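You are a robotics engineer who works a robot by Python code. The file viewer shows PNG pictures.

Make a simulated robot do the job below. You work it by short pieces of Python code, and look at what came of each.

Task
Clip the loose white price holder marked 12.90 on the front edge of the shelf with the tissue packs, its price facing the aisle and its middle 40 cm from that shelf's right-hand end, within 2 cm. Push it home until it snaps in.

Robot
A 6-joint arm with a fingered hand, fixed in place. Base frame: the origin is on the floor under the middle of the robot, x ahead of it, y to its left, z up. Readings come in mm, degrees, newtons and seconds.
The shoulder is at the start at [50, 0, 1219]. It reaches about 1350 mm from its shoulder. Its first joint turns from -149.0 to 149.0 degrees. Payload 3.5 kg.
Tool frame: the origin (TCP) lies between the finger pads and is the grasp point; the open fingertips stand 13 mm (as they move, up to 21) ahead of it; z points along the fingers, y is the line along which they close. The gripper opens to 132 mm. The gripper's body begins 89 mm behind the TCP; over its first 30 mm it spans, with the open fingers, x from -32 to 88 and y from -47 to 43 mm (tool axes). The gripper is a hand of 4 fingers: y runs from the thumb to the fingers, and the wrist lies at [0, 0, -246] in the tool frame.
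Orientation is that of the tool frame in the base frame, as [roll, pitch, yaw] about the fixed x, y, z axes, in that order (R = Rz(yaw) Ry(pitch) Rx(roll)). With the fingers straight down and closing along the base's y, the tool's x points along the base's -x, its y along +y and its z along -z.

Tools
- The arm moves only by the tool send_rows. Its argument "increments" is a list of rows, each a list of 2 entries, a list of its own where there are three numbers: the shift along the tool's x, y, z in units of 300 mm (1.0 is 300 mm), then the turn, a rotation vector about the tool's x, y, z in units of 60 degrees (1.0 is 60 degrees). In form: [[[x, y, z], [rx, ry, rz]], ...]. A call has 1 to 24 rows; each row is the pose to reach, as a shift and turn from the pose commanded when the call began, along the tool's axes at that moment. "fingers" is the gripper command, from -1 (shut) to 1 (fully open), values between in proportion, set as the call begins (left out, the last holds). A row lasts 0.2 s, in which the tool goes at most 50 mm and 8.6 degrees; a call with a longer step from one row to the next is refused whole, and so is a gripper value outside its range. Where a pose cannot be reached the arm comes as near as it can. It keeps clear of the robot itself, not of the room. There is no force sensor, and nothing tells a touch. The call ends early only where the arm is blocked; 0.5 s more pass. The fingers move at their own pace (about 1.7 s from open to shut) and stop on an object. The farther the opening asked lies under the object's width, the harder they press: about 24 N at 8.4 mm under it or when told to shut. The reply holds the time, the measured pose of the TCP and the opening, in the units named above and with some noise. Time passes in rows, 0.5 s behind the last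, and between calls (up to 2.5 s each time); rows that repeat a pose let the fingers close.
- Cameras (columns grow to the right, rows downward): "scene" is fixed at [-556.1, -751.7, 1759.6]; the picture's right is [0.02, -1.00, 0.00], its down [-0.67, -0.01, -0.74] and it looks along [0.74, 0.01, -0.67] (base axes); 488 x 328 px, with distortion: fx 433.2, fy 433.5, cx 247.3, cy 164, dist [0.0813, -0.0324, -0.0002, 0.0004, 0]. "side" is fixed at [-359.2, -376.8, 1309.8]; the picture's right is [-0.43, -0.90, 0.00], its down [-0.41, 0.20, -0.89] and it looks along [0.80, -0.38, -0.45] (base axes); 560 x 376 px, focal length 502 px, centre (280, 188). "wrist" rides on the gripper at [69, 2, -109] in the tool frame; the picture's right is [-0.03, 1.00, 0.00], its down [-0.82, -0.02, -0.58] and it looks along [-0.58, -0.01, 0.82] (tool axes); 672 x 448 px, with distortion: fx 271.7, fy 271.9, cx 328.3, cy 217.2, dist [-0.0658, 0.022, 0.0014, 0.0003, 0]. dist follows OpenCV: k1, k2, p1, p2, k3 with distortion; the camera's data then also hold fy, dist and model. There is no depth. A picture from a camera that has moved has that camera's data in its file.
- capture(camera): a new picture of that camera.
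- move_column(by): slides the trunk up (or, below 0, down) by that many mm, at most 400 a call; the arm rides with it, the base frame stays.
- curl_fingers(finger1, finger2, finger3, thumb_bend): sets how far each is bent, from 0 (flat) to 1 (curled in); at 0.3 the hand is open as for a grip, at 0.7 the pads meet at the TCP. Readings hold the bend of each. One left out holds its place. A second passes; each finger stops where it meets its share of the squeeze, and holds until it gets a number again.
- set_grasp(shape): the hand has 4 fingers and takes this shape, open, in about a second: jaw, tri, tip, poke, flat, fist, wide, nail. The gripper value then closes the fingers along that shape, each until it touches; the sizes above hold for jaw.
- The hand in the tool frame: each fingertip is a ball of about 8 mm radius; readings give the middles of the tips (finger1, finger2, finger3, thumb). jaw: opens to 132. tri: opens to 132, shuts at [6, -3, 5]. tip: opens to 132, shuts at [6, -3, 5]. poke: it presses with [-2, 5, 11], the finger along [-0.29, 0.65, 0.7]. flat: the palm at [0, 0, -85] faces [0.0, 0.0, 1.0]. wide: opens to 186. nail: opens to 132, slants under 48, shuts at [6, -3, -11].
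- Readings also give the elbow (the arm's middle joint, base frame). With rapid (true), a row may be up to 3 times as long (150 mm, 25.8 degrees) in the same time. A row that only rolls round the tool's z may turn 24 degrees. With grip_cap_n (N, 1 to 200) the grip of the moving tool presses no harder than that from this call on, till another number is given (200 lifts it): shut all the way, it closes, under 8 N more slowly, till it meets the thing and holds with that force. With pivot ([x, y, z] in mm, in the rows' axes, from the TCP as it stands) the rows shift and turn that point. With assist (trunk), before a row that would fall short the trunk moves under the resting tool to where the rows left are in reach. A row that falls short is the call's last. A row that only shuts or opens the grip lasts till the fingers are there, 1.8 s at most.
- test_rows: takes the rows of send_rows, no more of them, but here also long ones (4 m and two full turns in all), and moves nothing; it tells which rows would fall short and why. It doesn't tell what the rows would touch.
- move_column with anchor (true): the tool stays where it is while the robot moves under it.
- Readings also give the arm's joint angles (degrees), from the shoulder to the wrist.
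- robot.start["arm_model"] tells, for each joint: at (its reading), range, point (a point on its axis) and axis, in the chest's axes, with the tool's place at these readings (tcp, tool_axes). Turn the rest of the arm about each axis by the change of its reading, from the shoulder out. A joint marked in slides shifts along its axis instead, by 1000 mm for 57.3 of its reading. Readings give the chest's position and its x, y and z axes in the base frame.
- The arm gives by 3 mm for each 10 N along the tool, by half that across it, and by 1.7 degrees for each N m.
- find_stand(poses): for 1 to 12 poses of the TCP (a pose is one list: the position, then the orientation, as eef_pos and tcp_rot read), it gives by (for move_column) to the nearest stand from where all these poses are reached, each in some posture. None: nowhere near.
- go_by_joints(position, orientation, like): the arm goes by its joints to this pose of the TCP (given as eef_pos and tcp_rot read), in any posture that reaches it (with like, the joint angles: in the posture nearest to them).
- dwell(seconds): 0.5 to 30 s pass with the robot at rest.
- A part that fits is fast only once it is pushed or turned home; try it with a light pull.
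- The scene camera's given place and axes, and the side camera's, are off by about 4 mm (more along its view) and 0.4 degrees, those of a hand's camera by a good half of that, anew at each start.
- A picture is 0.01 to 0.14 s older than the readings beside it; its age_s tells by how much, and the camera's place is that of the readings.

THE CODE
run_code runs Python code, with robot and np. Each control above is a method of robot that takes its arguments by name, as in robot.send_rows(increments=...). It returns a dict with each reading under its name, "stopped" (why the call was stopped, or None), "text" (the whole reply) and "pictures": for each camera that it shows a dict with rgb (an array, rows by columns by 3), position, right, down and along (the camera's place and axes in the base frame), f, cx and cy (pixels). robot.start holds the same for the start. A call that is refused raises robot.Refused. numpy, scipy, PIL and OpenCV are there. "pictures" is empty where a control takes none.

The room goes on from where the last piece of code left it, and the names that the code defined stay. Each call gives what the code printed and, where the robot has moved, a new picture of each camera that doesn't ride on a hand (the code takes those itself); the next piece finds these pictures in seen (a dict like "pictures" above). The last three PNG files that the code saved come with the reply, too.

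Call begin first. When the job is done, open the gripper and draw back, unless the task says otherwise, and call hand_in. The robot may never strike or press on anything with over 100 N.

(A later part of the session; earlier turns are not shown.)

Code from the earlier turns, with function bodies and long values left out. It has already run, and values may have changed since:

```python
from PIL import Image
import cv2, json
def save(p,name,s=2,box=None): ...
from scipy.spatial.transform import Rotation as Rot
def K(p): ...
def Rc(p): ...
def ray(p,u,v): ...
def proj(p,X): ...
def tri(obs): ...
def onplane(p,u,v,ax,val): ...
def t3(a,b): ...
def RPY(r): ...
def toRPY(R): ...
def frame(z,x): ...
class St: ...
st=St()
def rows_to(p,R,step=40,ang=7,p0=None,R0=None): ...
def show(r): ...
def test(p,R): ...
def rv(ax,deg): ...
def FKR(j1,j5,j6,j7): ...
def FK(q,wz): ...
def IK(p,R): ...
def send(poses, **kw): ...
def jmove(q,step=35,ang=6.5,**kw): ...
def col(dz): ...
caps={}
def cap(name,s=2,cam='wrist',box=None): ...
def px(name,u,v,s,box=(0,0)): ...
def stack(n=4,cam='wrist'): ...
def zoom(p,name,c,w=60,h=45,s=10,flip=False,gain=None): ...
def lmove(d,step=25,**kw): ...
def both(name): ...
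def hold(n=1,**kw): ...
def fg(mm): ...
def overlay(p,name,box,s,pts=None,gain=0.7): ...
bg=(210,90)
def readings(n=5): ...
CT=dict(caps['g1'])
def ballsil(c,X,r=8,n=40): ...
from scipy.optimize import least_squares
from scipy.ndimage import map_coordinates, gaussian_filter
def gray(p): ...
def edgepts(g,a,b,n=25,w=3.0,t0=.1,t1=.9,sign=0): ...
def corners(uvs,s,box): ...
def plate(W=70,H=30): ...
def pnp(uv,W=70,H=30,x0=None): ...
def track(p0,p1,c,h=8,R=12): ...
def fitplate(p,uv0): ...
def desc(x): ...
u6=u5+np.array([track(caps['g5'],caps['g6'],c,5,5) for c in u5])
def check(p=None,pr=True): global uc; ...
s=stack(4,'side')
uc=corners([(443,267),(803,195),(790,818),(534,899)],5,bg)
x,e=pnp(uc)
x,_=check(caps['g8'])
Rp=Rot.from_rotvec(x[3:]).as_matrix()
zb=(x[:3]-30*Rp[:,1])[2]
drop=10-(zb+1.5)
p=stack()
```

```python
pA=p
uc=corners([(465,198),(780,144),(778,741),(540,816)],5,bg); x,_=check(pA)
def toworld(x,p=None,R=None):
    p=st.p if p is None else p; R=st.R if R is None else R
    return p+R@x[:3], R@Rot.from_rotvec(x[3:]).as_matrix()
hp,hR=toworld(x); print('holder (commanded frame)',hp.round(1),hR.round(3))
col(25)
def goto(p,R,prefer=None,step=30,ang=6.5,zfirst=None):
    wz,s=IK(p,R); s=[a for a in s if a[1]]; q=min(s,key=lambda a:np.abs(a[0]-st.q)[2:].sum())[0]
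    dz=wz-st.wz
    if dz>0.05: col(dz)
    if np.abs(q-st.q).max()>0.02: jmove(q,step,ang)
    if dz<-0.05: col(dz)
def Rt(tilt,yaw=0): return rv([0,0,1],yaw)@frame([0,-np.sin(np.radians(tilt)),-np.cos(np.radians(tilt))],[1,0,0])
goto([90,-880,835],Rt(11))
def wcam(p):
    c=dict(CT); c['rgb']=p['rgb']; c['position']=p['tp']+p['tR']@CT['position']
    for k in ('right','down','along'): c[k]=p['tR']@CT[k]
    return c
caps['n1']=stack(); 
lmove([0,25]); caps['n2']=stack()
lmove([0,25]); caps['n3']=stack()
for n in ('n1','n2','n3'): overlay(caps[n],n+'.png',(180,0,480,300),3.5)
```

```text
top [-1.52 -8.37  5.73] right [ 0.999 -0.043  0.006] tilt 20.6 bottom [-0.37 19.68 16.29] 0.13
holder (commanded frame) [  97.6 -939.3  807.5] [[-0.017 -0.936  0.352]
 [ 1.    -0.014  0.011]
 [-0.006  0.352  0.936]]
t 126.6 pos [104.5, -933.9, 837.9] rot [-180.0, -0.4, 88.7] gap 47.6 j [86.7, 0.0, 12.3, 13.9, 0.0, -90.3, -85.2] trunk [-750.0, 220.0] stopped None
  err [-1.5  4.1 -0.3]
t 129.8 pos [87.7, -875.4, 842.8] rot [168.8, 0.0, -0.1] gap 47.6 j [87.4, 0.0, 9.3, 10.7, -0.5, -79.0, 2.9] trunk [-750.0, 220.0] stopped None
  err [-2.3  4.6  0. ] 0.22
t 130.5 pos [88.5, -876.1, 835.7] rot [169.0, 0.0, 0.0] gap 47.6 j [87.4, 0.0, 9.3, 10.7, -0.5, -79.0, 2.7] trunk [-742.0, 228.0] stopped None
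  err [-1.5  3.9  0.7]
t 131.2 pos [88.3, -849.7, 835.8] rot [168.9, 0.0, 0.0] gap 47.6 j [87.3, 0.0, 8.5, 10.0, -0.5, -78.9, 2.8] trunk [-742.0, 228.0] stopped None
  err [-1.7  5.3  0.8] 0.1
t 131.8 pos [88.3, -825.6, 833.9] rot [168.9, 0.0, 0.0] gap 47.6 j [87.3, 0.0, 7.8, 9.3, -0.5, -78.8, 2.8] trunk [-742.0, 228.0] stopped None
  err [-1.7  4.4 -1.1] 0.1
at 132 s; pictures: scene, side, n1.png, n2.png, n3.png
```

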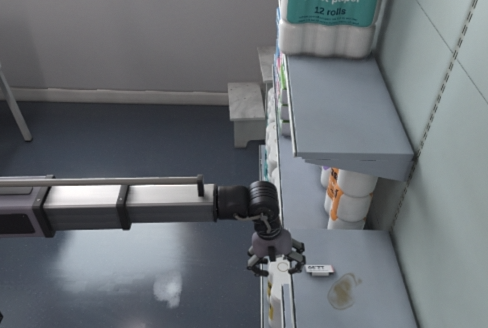

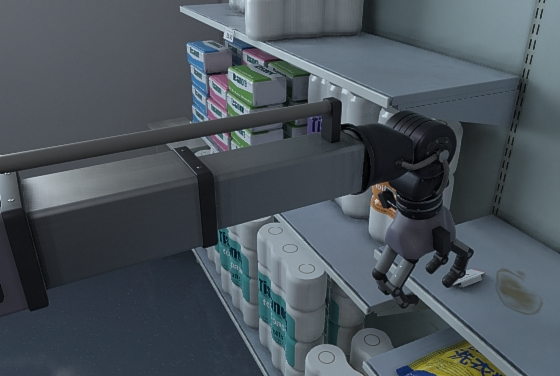

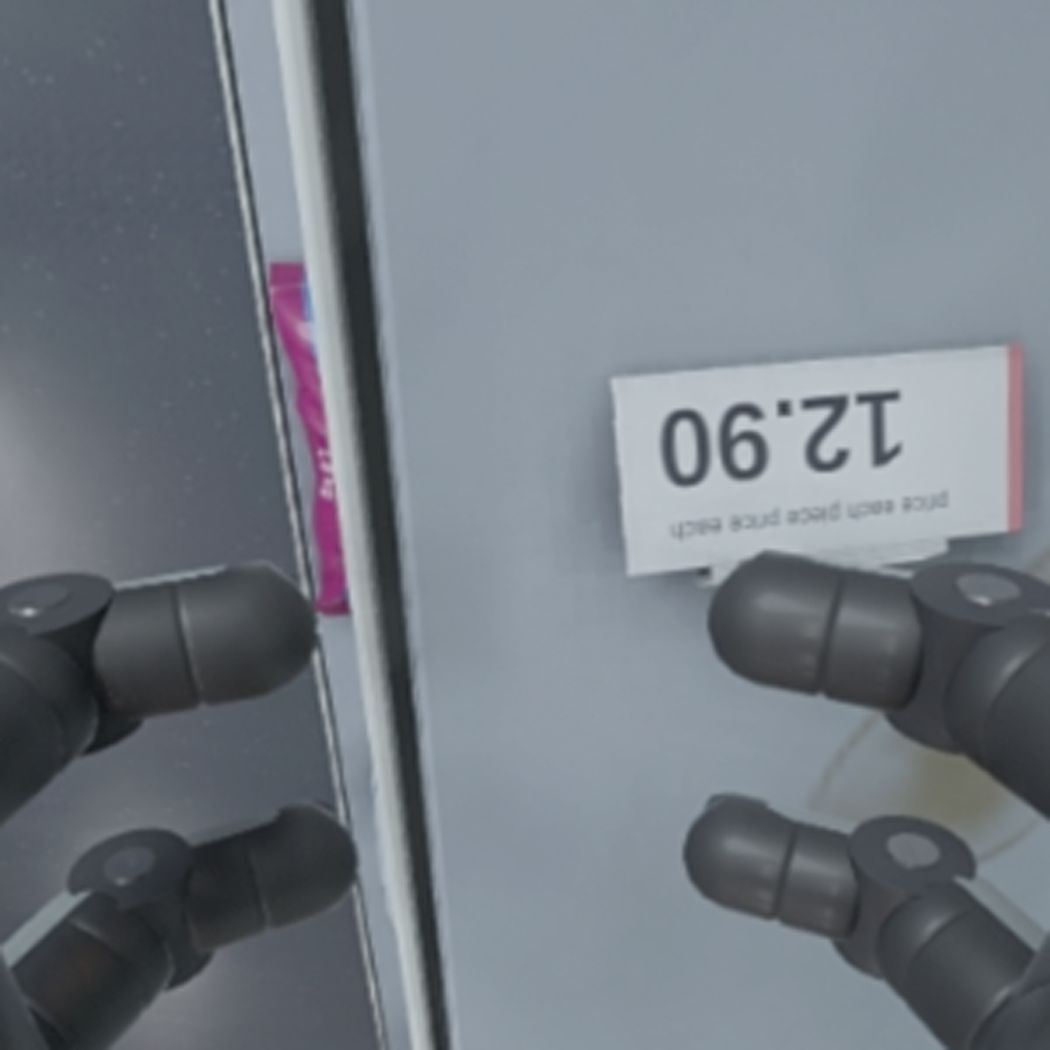

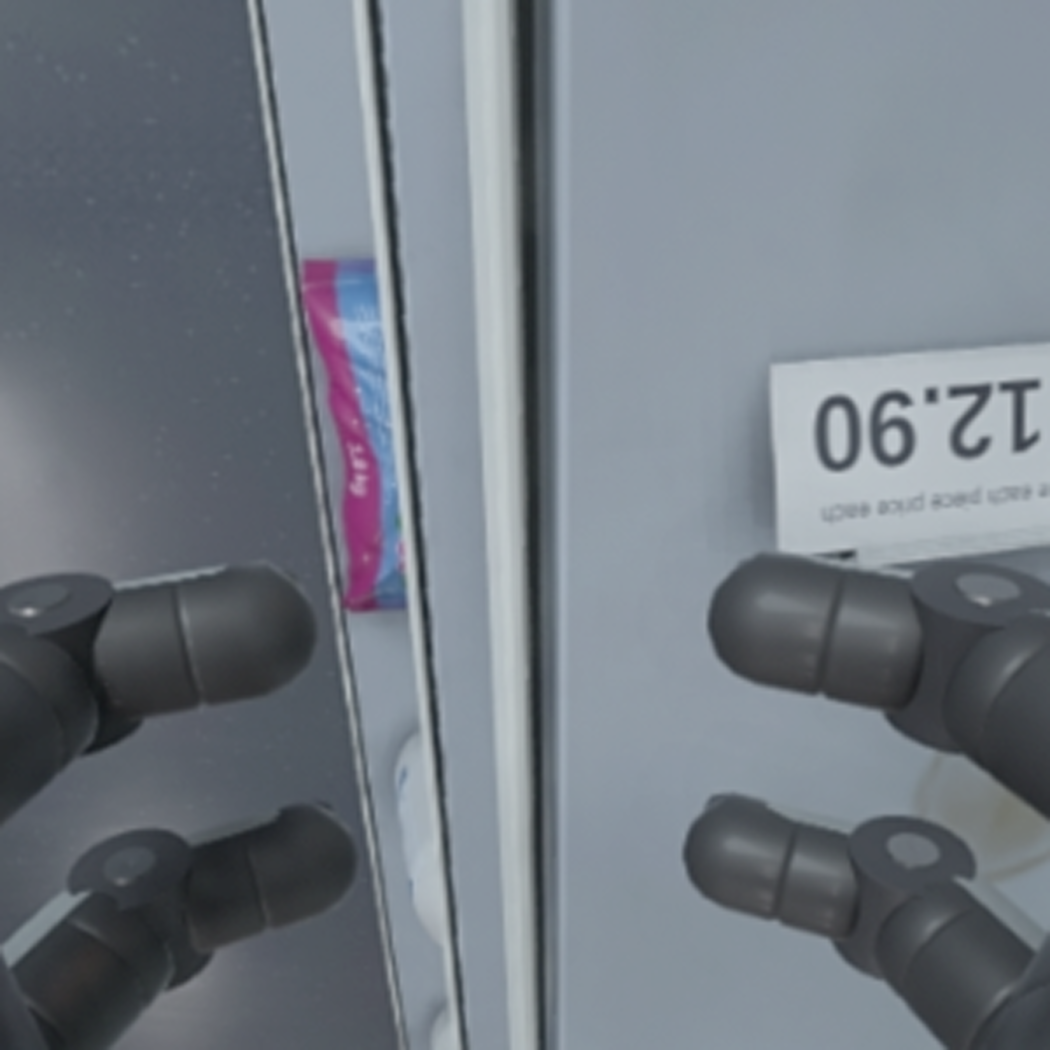

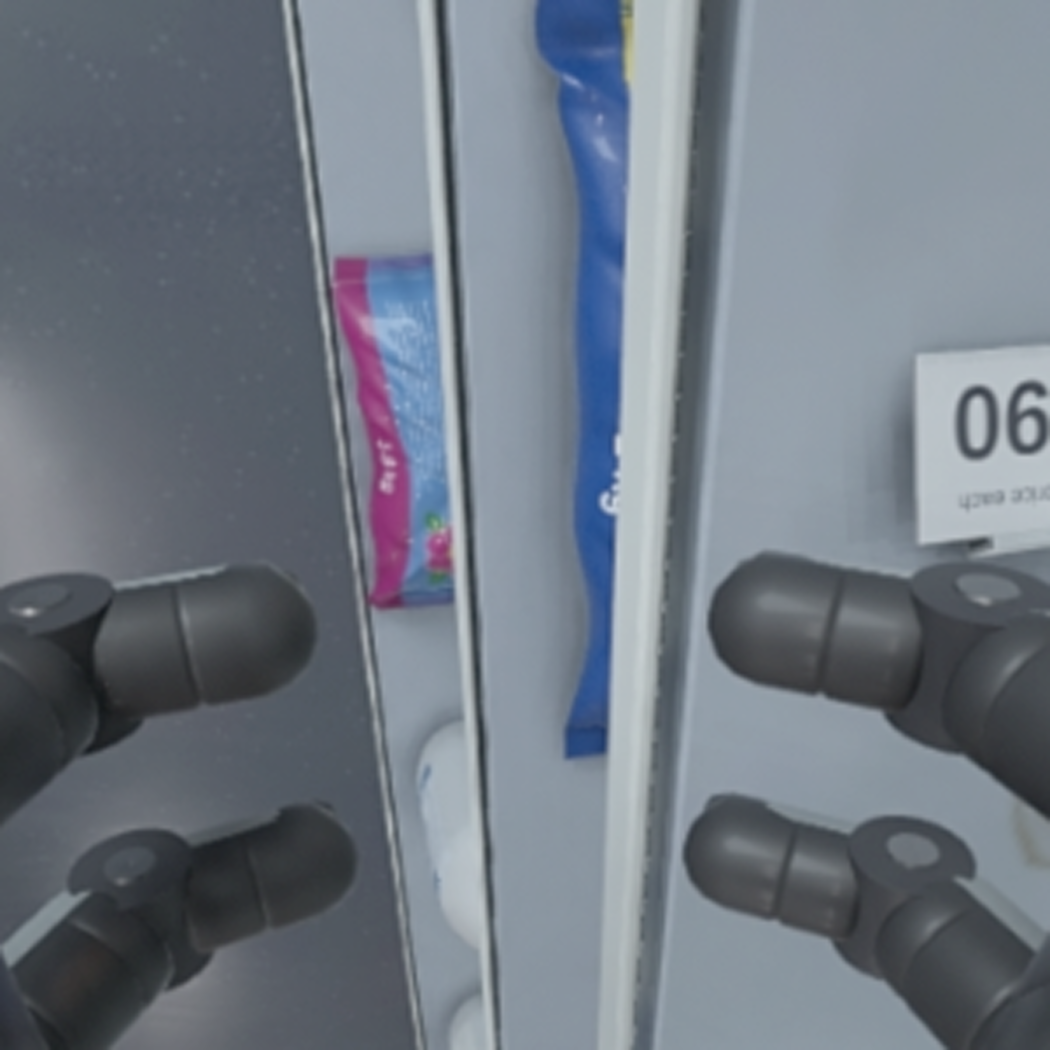

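```python
import matplotlib; matplotlib.use('Agg'); import matplotlib.pyplot as plt
def profile(p,xs,ys,z):
    c=wcam(p); g=gray(p); X,Y=np.meshgrid(xs,ys); uv=proj(c,np.c_[X.ravel(),Y.ravel(),np.full(X.size,z)])
    return map_coordinates(g,[uv[:,1],uv[:,0]],order=3,mode='nearest').reshape(X.shape).mean(1)
ys=np.arange(-875,-840,.1)
fig,ax=plt.subplots(2,1,figsize=(12,9))
for a,xs in zip(ax,(np.arange(125,150,1.),np.arange(70,100,1.))):
    for n in ('n1','n2','n3'):
        v=profile(caps[n],xs,ys,796); a.plot(ys,v,label=n); dv=np.gradient(v); m=(ys>-866)&(ys<-852); print(n,wcam(caps[n])['position'].round(1),'back edge',ys[m][dv[m].argmax()].round(2))
    a.legend(); a.grid(); a.set_xticks(np.arange(-875,-840,2))
plt.savefig('a.png'); plt.close()
```

```text
Traceback (most recent call last):
  File "code29", line 2, in <module>
    import matplotlib; matplotlib.use('Agg'); import matplotlib.pyplot as plt
    ^^^^^^^^^^^^^^^^^
ModuleNotFoundError: No module named 'matplotlib'
at 132 s; pictures: none, as the robot has not moved
```

```python
def plot(xs,curves,name,H=450):
    ims=[]
    for cs in curves:
        im=np.full((H,1300,3),255,np.uint8); X=lambda x:((x-xs[0])/(xs[-1]-xs[0])*1280+10)
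        for t in range(int(np.ceil(xs[0])),int(xs[-1])+1):
            cv2.line(im,(int(X(t)),0),(int(X(t)),H-20),(225,225,225),1)
            if t%2==0: cv2.putText(im,str(t),(int(X(t))-18,H-5),0,.42,(0,0,0),1)
        for v,cl in zip(cs,[(255,0,0),(0,160,0),(0,0,255),(200,150,0),(150,0,150),(0,150,150)]):
            cv2.polylines(im,[np.c_[X(xs),H-20-v/255*(H-20)].astype(np.int32)],False,cl,2)
        ims.append(im)
    Image.fromarray(np.vstack(ims)).save(name)
def profile(p,xs,ys,z):
    c=wcam(p); g=gray(p); X,Y=np.meshgrid(xs,ys); uv=proj(c,np.c_[X.ravel(),Y.ravel(),np.full(X.size,z)])
    return map_coordinates(g,[uv[:,1],uv[:,0]],order=3,mode='nearest').reshape(X.shape).mean(1)
ys=np.arange(-875,-840,.1); cur=[]
for xs in (np.arange(125,150,1.),np.arange(70,100,1.)):
    cs=[]
    for n in ('n1','n2','n3'):
        v=profile(caps[n],xs,ys,796); cs.append(v); dv=np.gradient(v); m=(ys>-866)&(ys<-852); print(n,wcam(caps[n])['position'].round(1),'back edge',ys[m][dv[m].argmax()].round(2))
    cur.append(cs)
plot(ys,cur,'a.png')
```

```text
n1 [ 159.  -861.3  941.9] back edge -852.9
n2 [ 159.  -836.3  941.9] back edge -863.5
n3 [ 159.  -811.3  941.9] back edge -863.2
n1 [ 159.  -861.3  941.9] back edge -852.8
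n2 [ 159.  -836.3  941.9] back edge -864.1
n3 [ 159.  -811.3  941.9] back edge -863.0
at 132 s; pictures: a.png
```

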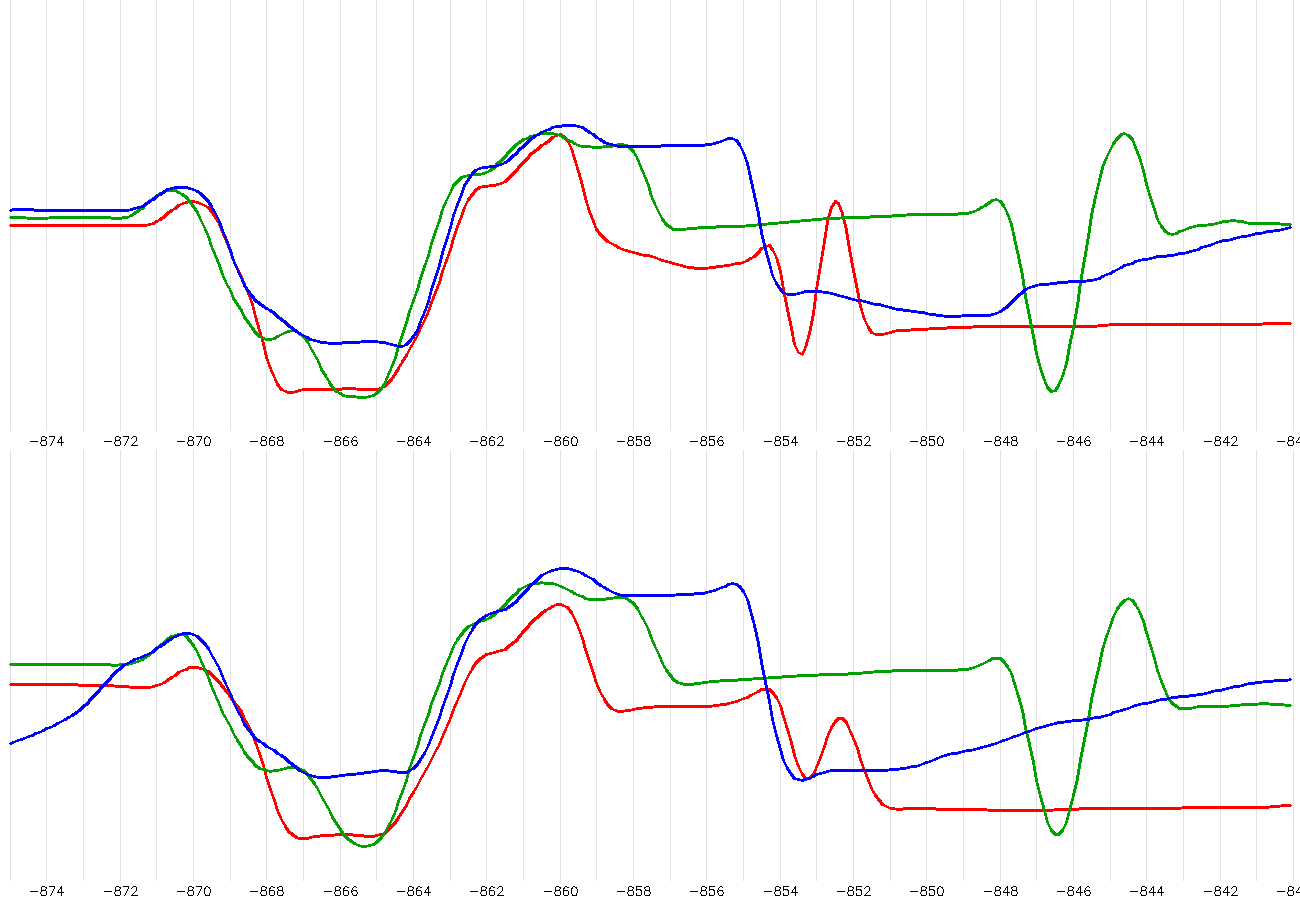

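```python
def fingermask(tips,slant=70):
    m=np.zeros((448,672),np.uint8)
    for T in tips:
        T=np.array(T,float); d=np.array([0,np.sign(T[1])*np.sin(np.radians(slant)),-np.cos(np.radians(slant))])
        for k in (0,6,12,18,24,30):
            uv=proj(CT,ballsil(CT,T+d*k,9.8 if k<15 else 12)); cv2.fillConvexPoly(m,cv2.convexHull(uv.round().astype(np.int32)),1)
    return m
def xuv(x): return proj(CT,plate()@Rot.from_rotvec(x[3:]).as_matrix().T+x[:3])
def fit2(p,x0,tips=None,its=(4,2,1.5),slant=70):
    tips=st.last['fingertips'] if tips is None else tips
    m=fingermask(tips,slant); g=gaussian_filter(gray(p),.4); gr=gaussian_filter(p['rgb'][:,:,0].astype(float),.4); x=np.array(x0)
    for w in its:
        P=plate()@Rot.from_rotvec(x[3:]).as_matrix().T+x[:3]; E=[]
        for i,j in ((0,1),(1,2),(2,3),(3,0)):
            ts=np.linspace(.06,.94,14 if i in(0,2) else 36)
            if i==3: ts=np.r_[np.linspace(.03,.16,7),np.linspace(.84,.97,7)]
            uv=proj(CT,P[i]+np.outer(ts,P[j]-P[i])); d=uv[-1]-uv[0]; d/=np.linalg.norm(d); nn=np.array([-d[1],d[0]]); s=np.arange(-w,w+.01,.1)
            G=gr if i==2 else g
            for c in uv:
                if not(2<c[0]<669 and 2<c[1]<445) or m[int(c[1]),int(c[0])]: continue
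                v=np.mean([map_coordinates(G,[c[1]+k*d[1]+s*nn[1],c[0]+k*d[0]+s*nn[0]],order=3,mode='nearest',prefilter=False) for k in (-1,0,1)],0)
                dv=np.abs(np.gradient(v)); k=dv.argmax()
                if 0<k<len(s)-1 and dv[k]>0.3: E.append((i,j,ray(CT,*(c+s[k]*nn))[1]))
        I=np.array([e[0] for e in E]);J=np.array([e[1] for e in E]);D=np.array([e[2] for e in E])
        def f(x):
            P=plate()@Rot.from_rotvec(x[3:]).as_matrix().T+x[:3]-CT['position']; n=np.cross(P[I],P[J]); n/=np.linalg.norm(n,axis=1)[:,None]; return 272*(n*D).sum(1)
        s_=least_squares(f,x,loss='soft_l1',f_scale=.25); x=s_.x
    return x,s_.fun.std(),np.bincount(I,minlength=4)
def totool(hp,hR): return np.r_[st.R.T@(hp-st.p),Rot.from_matrix(st.R.T@hR).as_rotvec()]
def desc(x):
    Rp=Rot.from_rotvec(x[3:]).as_matrix(); return 'top %s right %s tilt %.1f bottom %s'%(x[:3].round(2),Rp[:,0].round(3),np.degrees(np.arctan2(-Rp[2,1],abs(Rp[1,1]))),(x[:3]-30*Rp[:,1]).round(2))
def look(x0,name='a.png',box=(210,90,450,300),s=5,**kw):
    p=stack(3); x,e,n=fit2(p,x0,**kw); print(desc(x),round(e,2),n)
    if name: overlay(p,name,box,s,plate()@Rot.from_rotvec(x[3:]).as_matrix().T+x[:3]) if 0 else overlay(dict(CT,rgb=p['rgb']),name,box,s,plate()@Rot.from_rotvec(x[3:]).as_matrix().T+x[:3])
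    return x,p
Rg2=frame([0,0,-1],[0.016,-1,0])
col(15)
goto([108.8,-939.1,850],Rg2)
col(-35)
x,p=look(totool(hp,hR),its=(8,4,2,1.5)); print(desc(totool(hp,hR)))
```

```text
t 132.4 pos [87.3, -825.0, 850.5] rot [169.0, 0.0, 0.0] gap 47.6 j [87.2, 0.0, 7.8, 9.3, -0.5, -79.0, 2.8] trunk [-757.0, 213.0] stopped None
  err [-2.7  5.   0.5]
t 133.0 pos [87.4, -823.6, 854.0] rot [169.0, 0.0, 0.0] gap 47.6 j [87.3, 0.0, 7.8, 9.3, -0.5, -79.0, 2.8] trunk [-761.0, 209.0] stopped None
  err [-2.6  6.4 -0.5]
!! t: 136.2
eef_pos: [104.3, -934.8, 850.5]
tcp_rot: [179.8, 0.4, -89.1]
finger_gap: 47.6
shape: nail
bend: [0.59, 0.6, 0.6, 0.42]
fingertips: [[17.9, 30.6, -11.0], [-18.0, 31.2, -10.8], [-18.1, -30.9, -11.0], [18.1, -31.2, -10.7]]
joint angles: [86.6, 0.0, 12.4, 13.8, -0.2, -90.3, 92.6]
elbow: [100.5, -835.8, 1093.9]
joints allow a turn about the tool's z of: [80.0, -260.0]
trunk travel left (down, up): [-761.0, 209.0]
chest position: [-0.6, 0.7, 1096.2]
chest axes: [[1.0, 0.0, 0.0], [0.0, 1.0, 0.0001], [0.0, -0.0001, 1.0]]
Traceback (most recent call last):
  File "code31", line 39, in <module>
    goto([108.8,-939.1,850],Rg2)
    ~~~~^^^^^^^^^^^^^^^^^^^^^^^^
  File "code28", line 13, in goto
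    if np.abs(q-st.q).max()>0.02: jmove(q,step,ang)
                                  ~~~~~^^^^^^^^^^^^
  File "code4", line 37, in jmove
    r=send(ps[1:],**kw); st.q=q; return r
  File "code4", line 30, in send
    print('!!',r['text']); raise RuntimeError('off target')
                           ^^^^^^^^^^^^^^^^^^^^^^^^^^^^^^^^
RuntimeError: off target
at 136 s; pictures: scene, side
```

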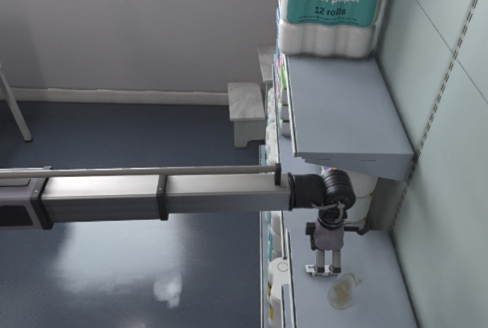

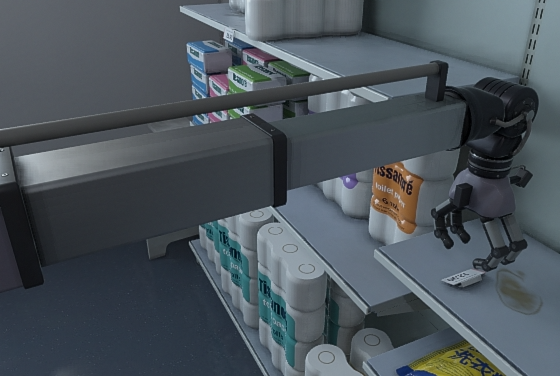

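```python
def send(poses,**kw):
    for i in range(0,len(poses),24):
        ch=poses[i:i+24]
        rows=[[(st.R.T@(p-st.p)/300).tolist(),(Rot.from_matrix(st.R.T@R).as_rotvec(degrees=True)/60).tolist()] for p,R in ch]
        r=robot.send_rows(increments=rows,**kw); st.last=r
        st.p,st.R=ch[-1]
        e=np.array(r['eef_pos'])-st.p; ea=np.degrees(Rot.from_matrix(st.R.T@RPY(r['tcp_rot'])).magnitude())
        if r['stopped'] or np.linalg.norm(e)>14 or ea>3:
            print('!!',r['text']); raise RuntimeError('off target')
    show(r); print('  err',e.round(1),round(ea,2)); return r
st.q=[a for a in IK(st.p,st.R)[1] if a[1]][0][0]; print(st.q,st.p,st.wz)
col(-35)
x0=totool(hp+[3,0,0],hR); print(desc(x0))
x,p=look(x0,its=(9,5,2,1.5))
```

```text
[ 86.42 940.94   0.   -90.    92.67] [ 108.75430595 -939.10383618  850.        ] 1096.4
t 137.2 pos [105.9, -934.3, 814.8] rot [179.8, 0.3, -89.0] gap 47.6 j [86.5, 0.0, 12.4, 13.8, -0.2, -90.2, 92.4] trunk [-726.0, 244.0] stopped None
  err [-2.9  4.8 -0.2]
top [0.06 8.18 7.5 ] right [-1.     0.001  0.006] tilt 20.6 bottom [  0.09 -19.9   18.06]
top [-2.25  9.09  6.76] right [-1.    -0.002  0.004] tilt 20.2 bottom [ -2.16 -19.07  17.1 ] 0.17 [14 36 14 14]
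at 137 s; pictures: scene, side, a.png
```

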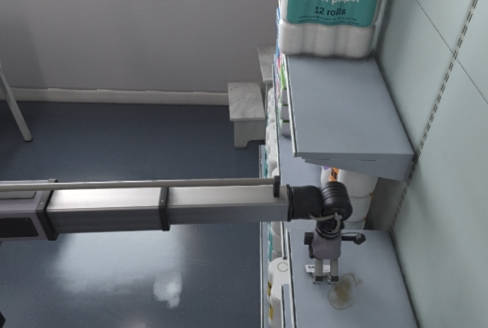

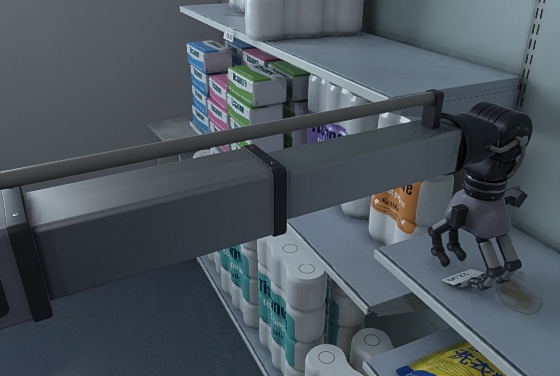

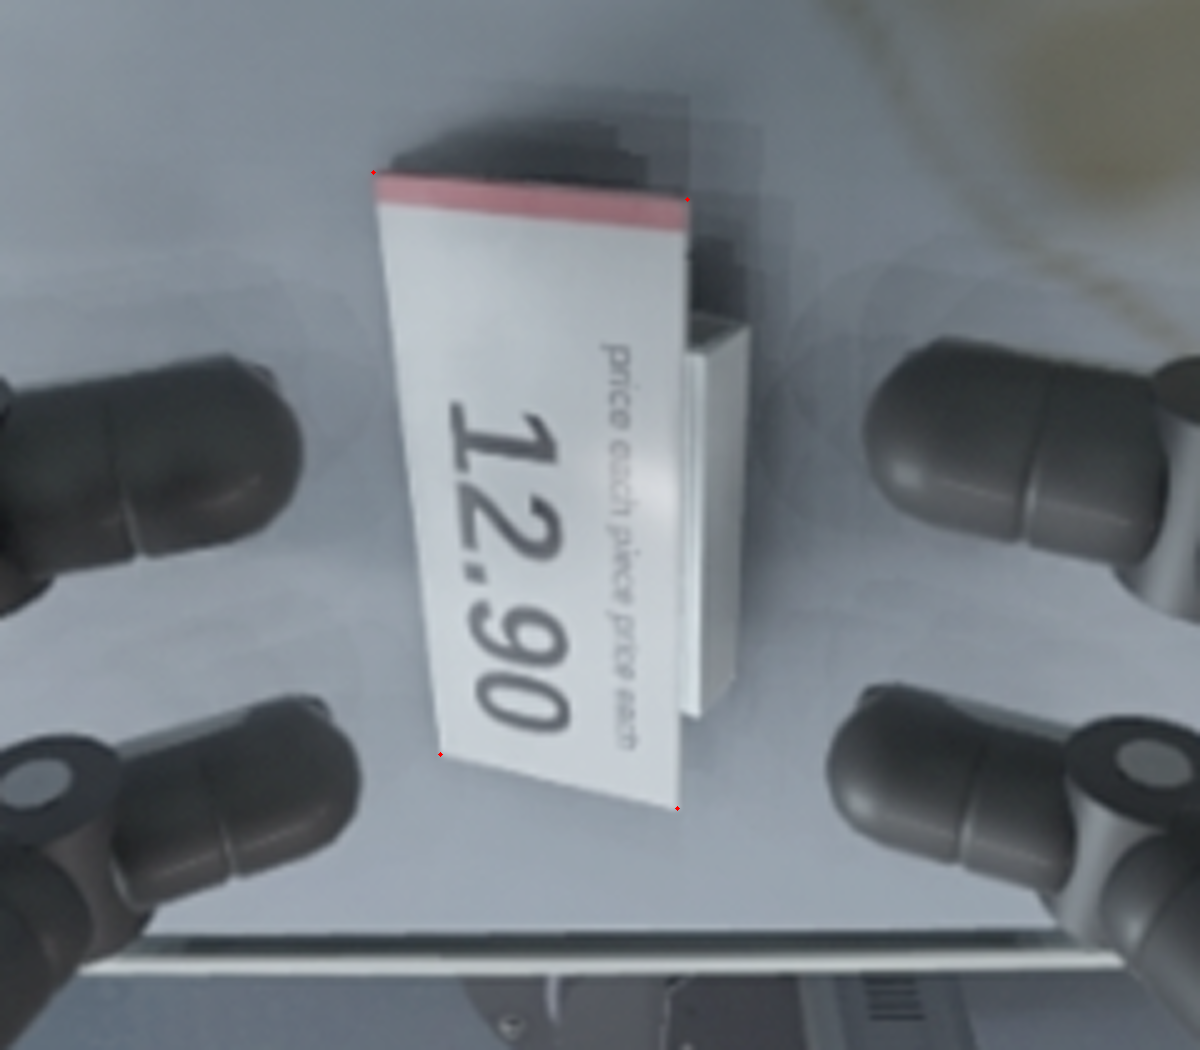

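```python
hp,hR=toworld(x)
d=st.R@np.array([-1.8,-2.0,0]); lmove(d)
col(-15); col(-6)
print(st.last['fingertips'])
r=hold(8,fingers=-1,grip_cap_n=5)
x0=totool(hp,hR); x0[2]+=1.5
x,p=look(x0,its=(6,3,2,1.5))
```

```text
t 137.7 pos [108.4, -932.4, 814.9] rot [179.8, 0.3, -89.0] gap 47.6 j [86.4, 0.0, 12.4, 13.7, -0.2, -90.2, 92.5] trunk [-726.0, 244.0] stopped None
  err [-2.3  4.9 -0.1] 0.37
t 138.6 pos [107.1, -933.5, 801.5] rot [179.8, 0.3, -89.0] gap 47.6 j [86.4, 0.0, 12.4, 13.7, -0.2, -90.2, 92.6] trunk [-711.0, 259.0] stopped None
  err [-3.6  3.8  1.5]
t 139.2 pos [107.9, -932.8, 795.8] rot [179.8, 0.1, -88.9] gap 45.7 j [86.4, 0.0, 12.4, 13.8, -0.2, -90.2, 92.6] trunk [-705.0, 265.0] stopped None
  err [-2.8  4.5  1.8]
[[18.0, 30.0, -12.0], [-18.1, 30.2, -12.0], [-18.4, -30.7, -12.5], [18.8, -31.3, -11.6]]
gap 32.5 bend [0.68, 0.67, 0.67, 0.48] tips [[18.2, 21.2, -13.1], [-16.9, 22.1, -13.4], [-17.7, -22.2, -12.3], [18.3, -24.2, -13.0]] None
top [  0.41   9.08 -13.16] right [-1.     0.019  0.   ] tilt 20.5 bottom [ -0.12 -19.01  -2.65] 0.29 [13 16 13 14]
at 141 s; pictures: scene, side, a.png
```

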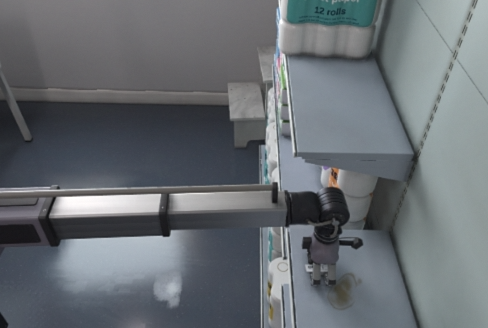

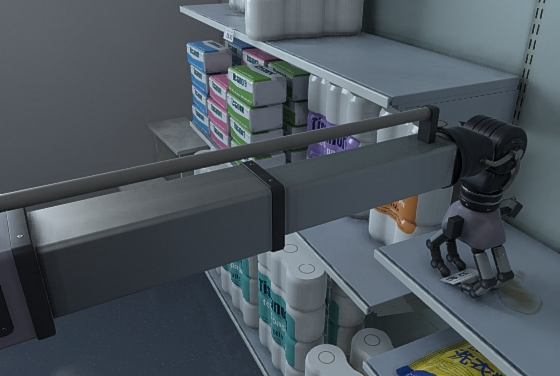

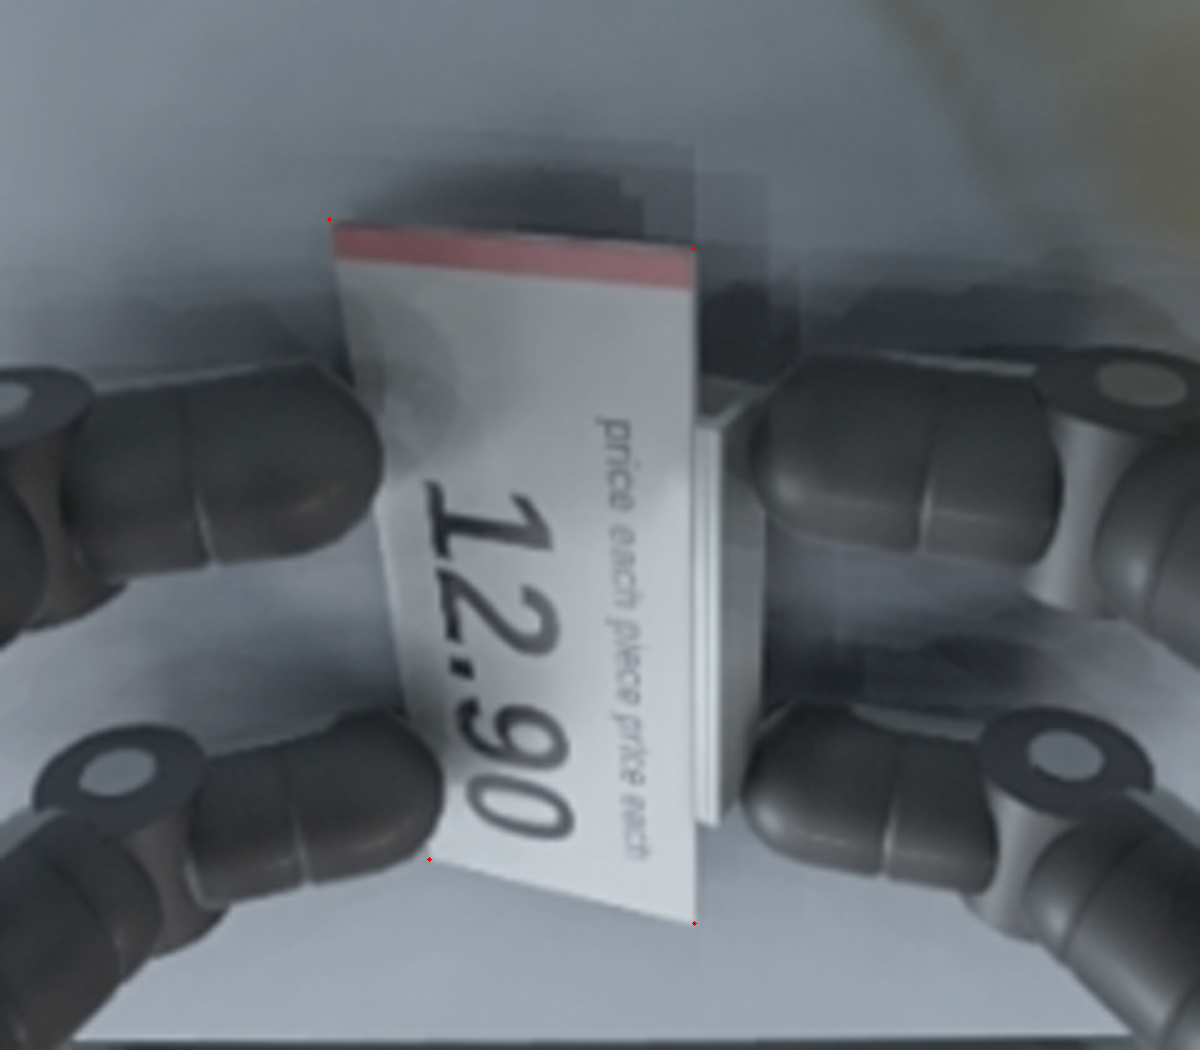

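```python
col(8)
x,p=look(x,name=None)
z0=st.p[2]
goto([100,-920,z0],Rt(0))
lmove([0,25])
x,p=look(x); print(st.last['fingertips'])
```

```text
t 141.9 pos [107.2, -933.1, 802.1] rot [179.8, 0.2, -88.9] gap 29.9 j [86.4, 0.0, 12.4, 13.7, -0.2, -90.2, 92.5] trunk [-713.0, 257.0] stopped None
  err [-3.5  4.2  0.1]
top [  0.53   8.09 -12.43] right [-1.     0.016 -0.002] tilt 21.9 bottom [  0.06 -19.75  -1.25] 0.15 [12 12 13 14]
t 145.2 pos [97.0, -916.6, 801.4] rot [-179.9, 0.3, 0.2] gap 29.0 j [87.0, 0.0, 11.9, 13.2, -0.4, -90.0, 2.8] trunk [-713.0, 257.0] stopped None
  err [-3.   3.4 -0.6] 0.37
t 145.8 pos [98.0, -891.8, 802.6] rot [180.0, 0.3, 0.1] gap 29.0 j [86.8, 0.0, 11.2, 12.4, -0.4, -90.0, 3.1] trunk [-713.0, 257.0] stopped None
  err [-2.   3.2  0.6] 0.32
top [  0.37   8.76 -11.37] right [-1.     0.016  0.007] tilt 19.8 bottom [ -0.02 -19.46  -1.19] 0.13 [13 14 14 14]
[[17.9, 20.7, -12.0], [-17.7, 22.5, -10.7], [-17.5, -22.0, -12.5], [18.4, -23.9, -11.0]]
at 146 s; pictures: scene, side, a.png
```

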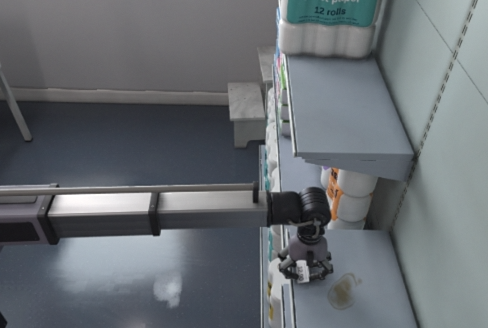

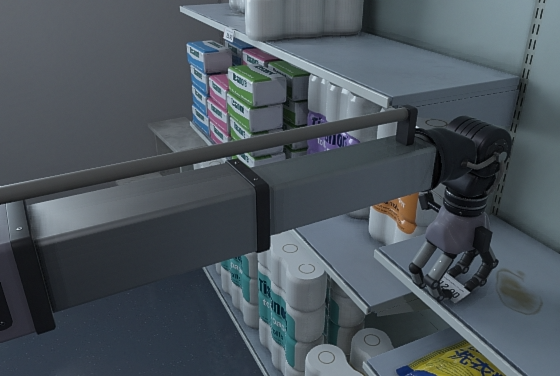

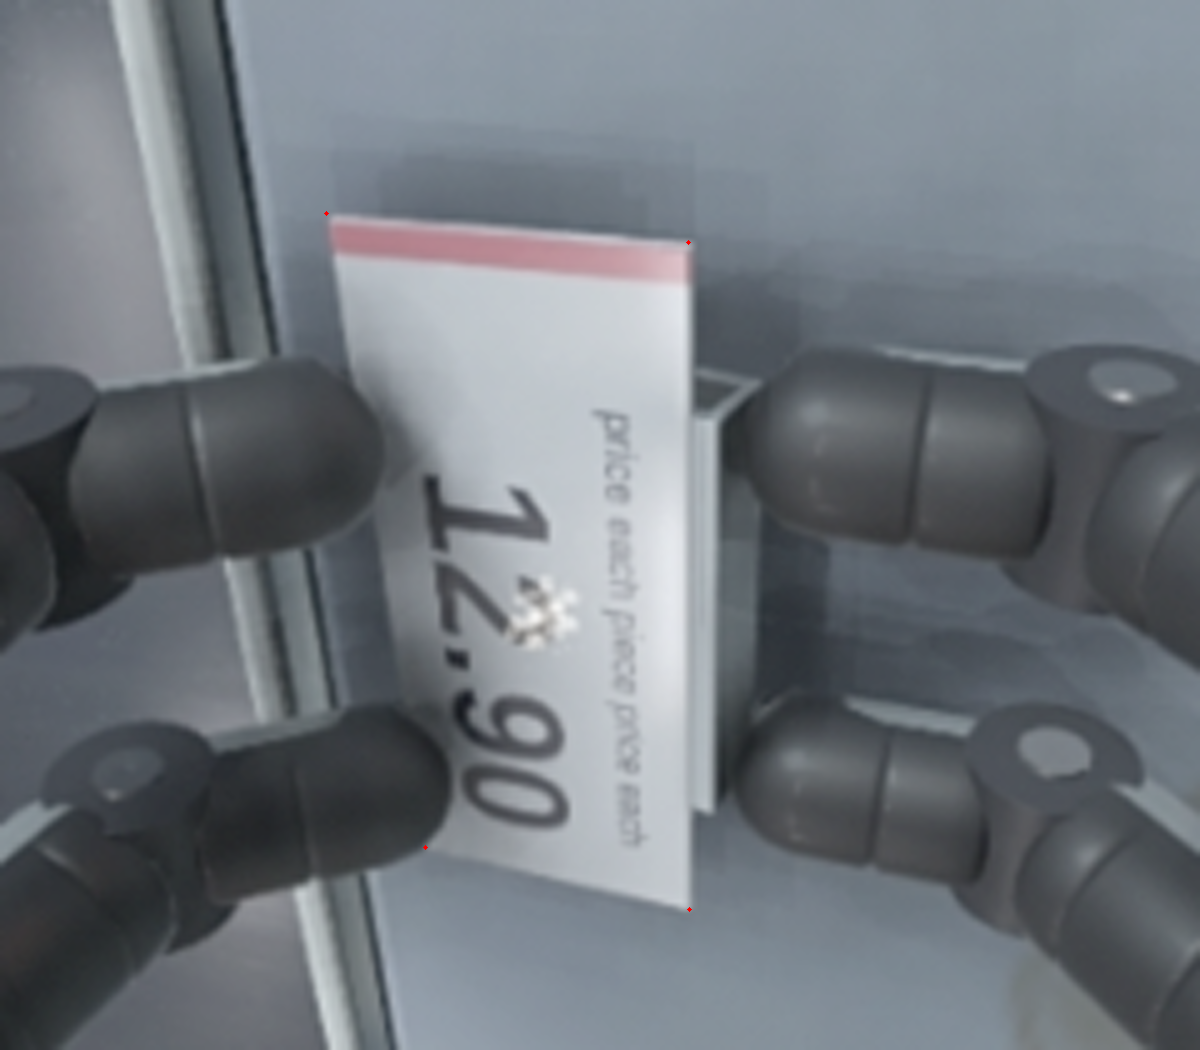

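```python
def railprof(p,z,xs,y0=-875,y1=-840):
    ys=np.arange(y0,y1,.1); return ys,profile(p,xs,ys,z)
ys,v=railprof(p,796,np.arange(130,160,1.)); ys,v2=railprof(p,796,np.arange(50,62,1.))
dv=np.gradient(v); m=(ys>-863)&(ys<-853); print('front edge',ys[m][dv[m].argmin()]); dv=np.gradient(v2);print('front edge',ys[m][dv[m].argmin()])
plot(ys,[[v,v2]],'b.png')
Rp=Rot.from_rotvec(x[3:]).as_matrix(); b=x[:3]-30*Rp[:,1]
R=Rt(11,0.9); print((R@Rp[:,0]))
if abs((R@Rp[:,0])[1])>0.02: R=Rt(11,-0.9); print((R@Rp[:,0]))
goto(np.array([100,-857,798.5])-R@b,R,step=10,ang=3)
x,p=look(x)
hp,hR=toworld(x); print('bottom',(hp-30*hR[:,1]).round(1))
```

```text
front edge -858.4999999999962
front edge -858.1999999999962
[-0.99944389 -0.03307684 -0.00422336]
[-0.99998969 -0.00166723 -0.00422336]
t 147.0 pos [98.2, -872.5, 805.9] rot [169.2, 0.1, -0.8] gap 29.0 j [86.7, 0.0, 9.3, 10.6, -0.9, -79.2, 4.2] trunk [-713.0, 257.0] stopped None
  err [-1.5  3.8 -0.6] 0.25
t 147.7 pos [96.1, -872.3, 801.1] rot [169.3, 0.1, -0.8] gap 28.9 j [86.7, 0.0, 9.3, 10.6, -0.9, -79.2, 4.2] trunk [-708.0, 262.0] stopped None
  err [-3.6  4.   0.1]
top [  0.28   8.4  -11.58] right [-1.     0.013  0.018] tilt 20.7 bottom [  0.1  -19.66  -0.97] 0.12 [12 14 14 14]
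bottom [ 100.1 -856.9  798.2]
at 148 s; pictures: scene, side, b.png, a.png
```

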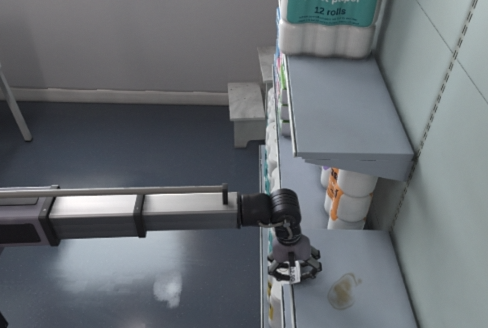

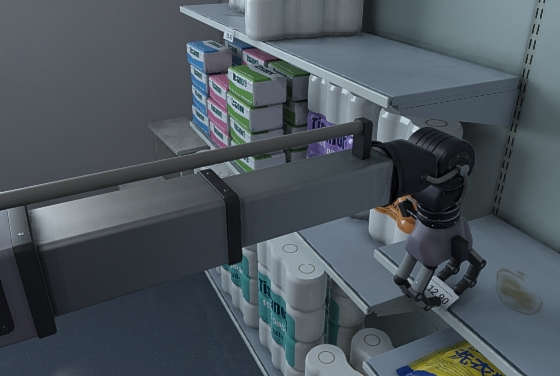

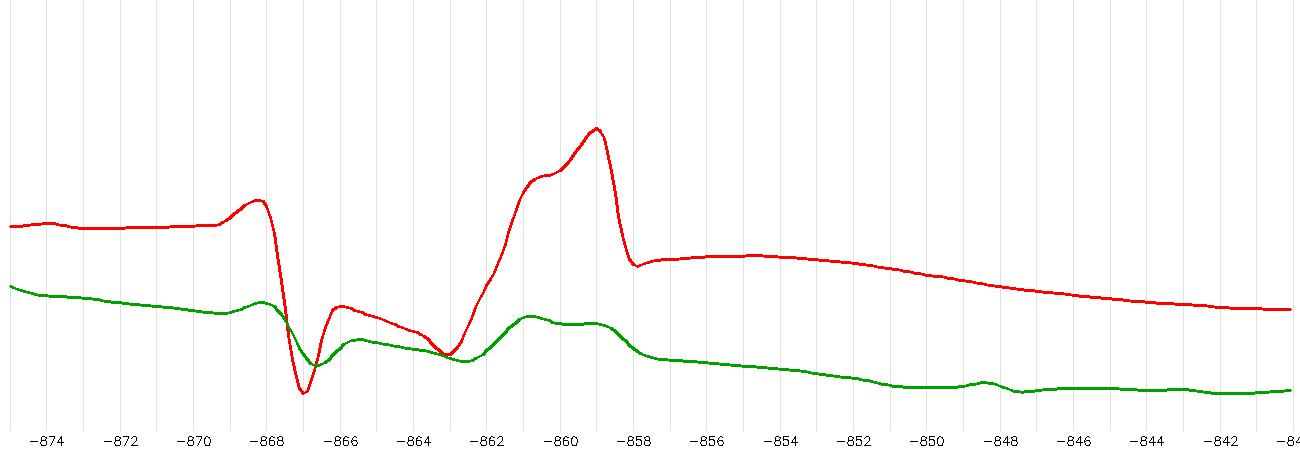

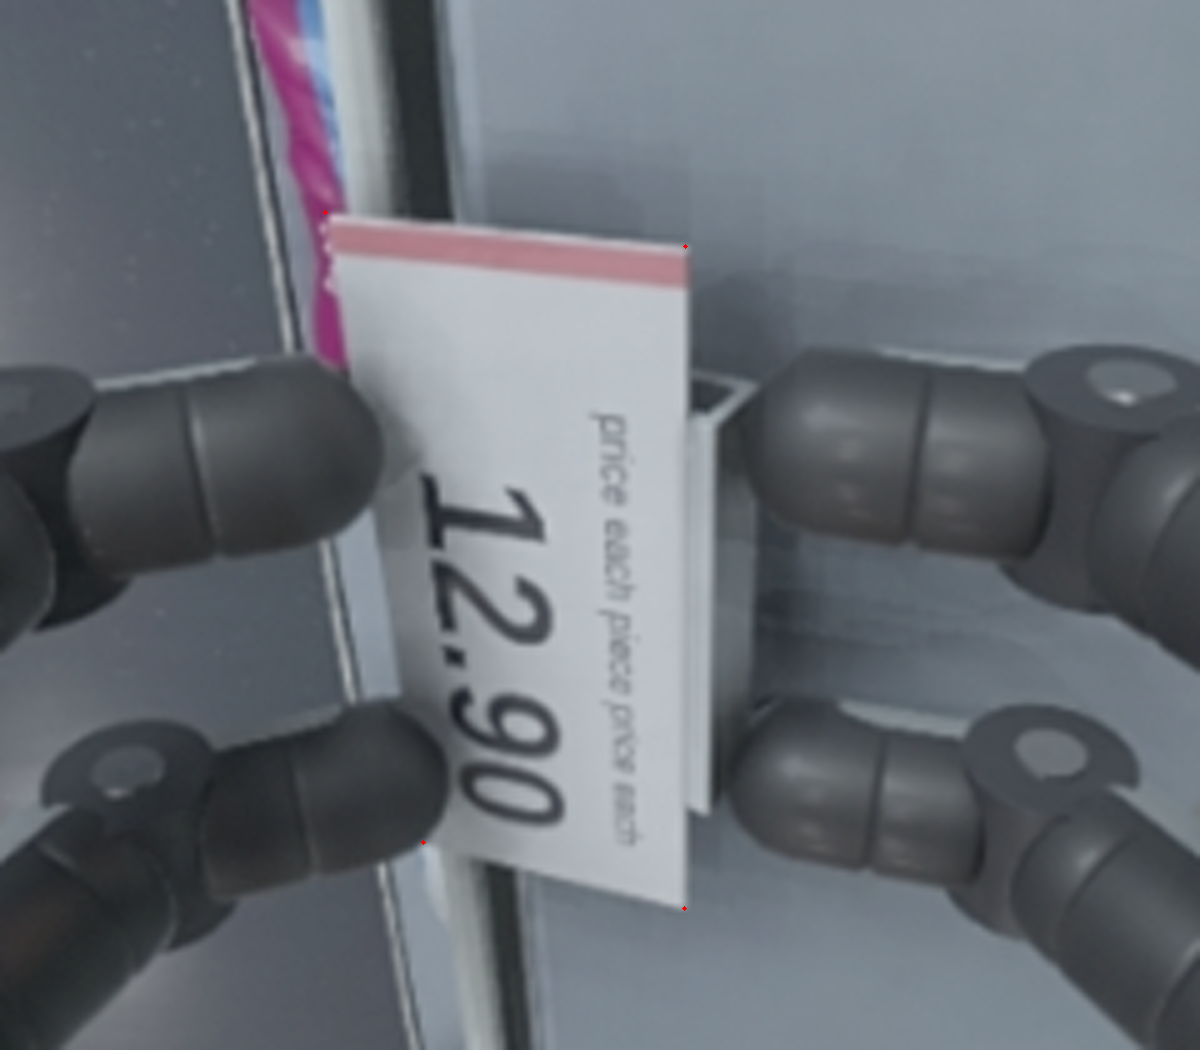

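```python
lmove([0,3.5]); col(-4.5)
x,p=look(x)
hp,hR=toworld(x); print('bottom',(hp-30*hR[:,1]).round(1))
ys,v=railprof(p,796,np.arange(145,165,1.)); dv=np.gradient(v); m=(ys>-863)&(ys<-853); print('front edge',ys[m][dv[m].argmin()])
```

```text
t 148.2 pos [97.4, -867.6, 801.4] rot [169.3, 0.1, -0.8] gap 28.9 j [86.6, 0.0, 9.2, 10.5, -0.9, -79.2, 4.2] trunk [-708.0, 262.0] stopped None
  err [-2.3  5.2  0.4] 0.33
t 148.8 pos [97.0, -866.9, 795.6] rot [169.3, 0.1, -0.8] gap 28.9 j [86.6, 0.0, 9.2, 10.5, -0.9, -79.2, 4.2] trunk [-703.0, 267.0] stopped None
  err [-2.7  5.9 -0.9]
top [  0.41   8.46 -11.7 ] right [-1.     0.015  0.01 ] tilt 20.8 bottom [  0.08 -19.59  -1.06] 0.15 [12 15 14 14]
bottom [ 100.1 -853.4  793.9]
front edge -858.8999999999963
at 149 s; pictures: scene, side, a.png
```

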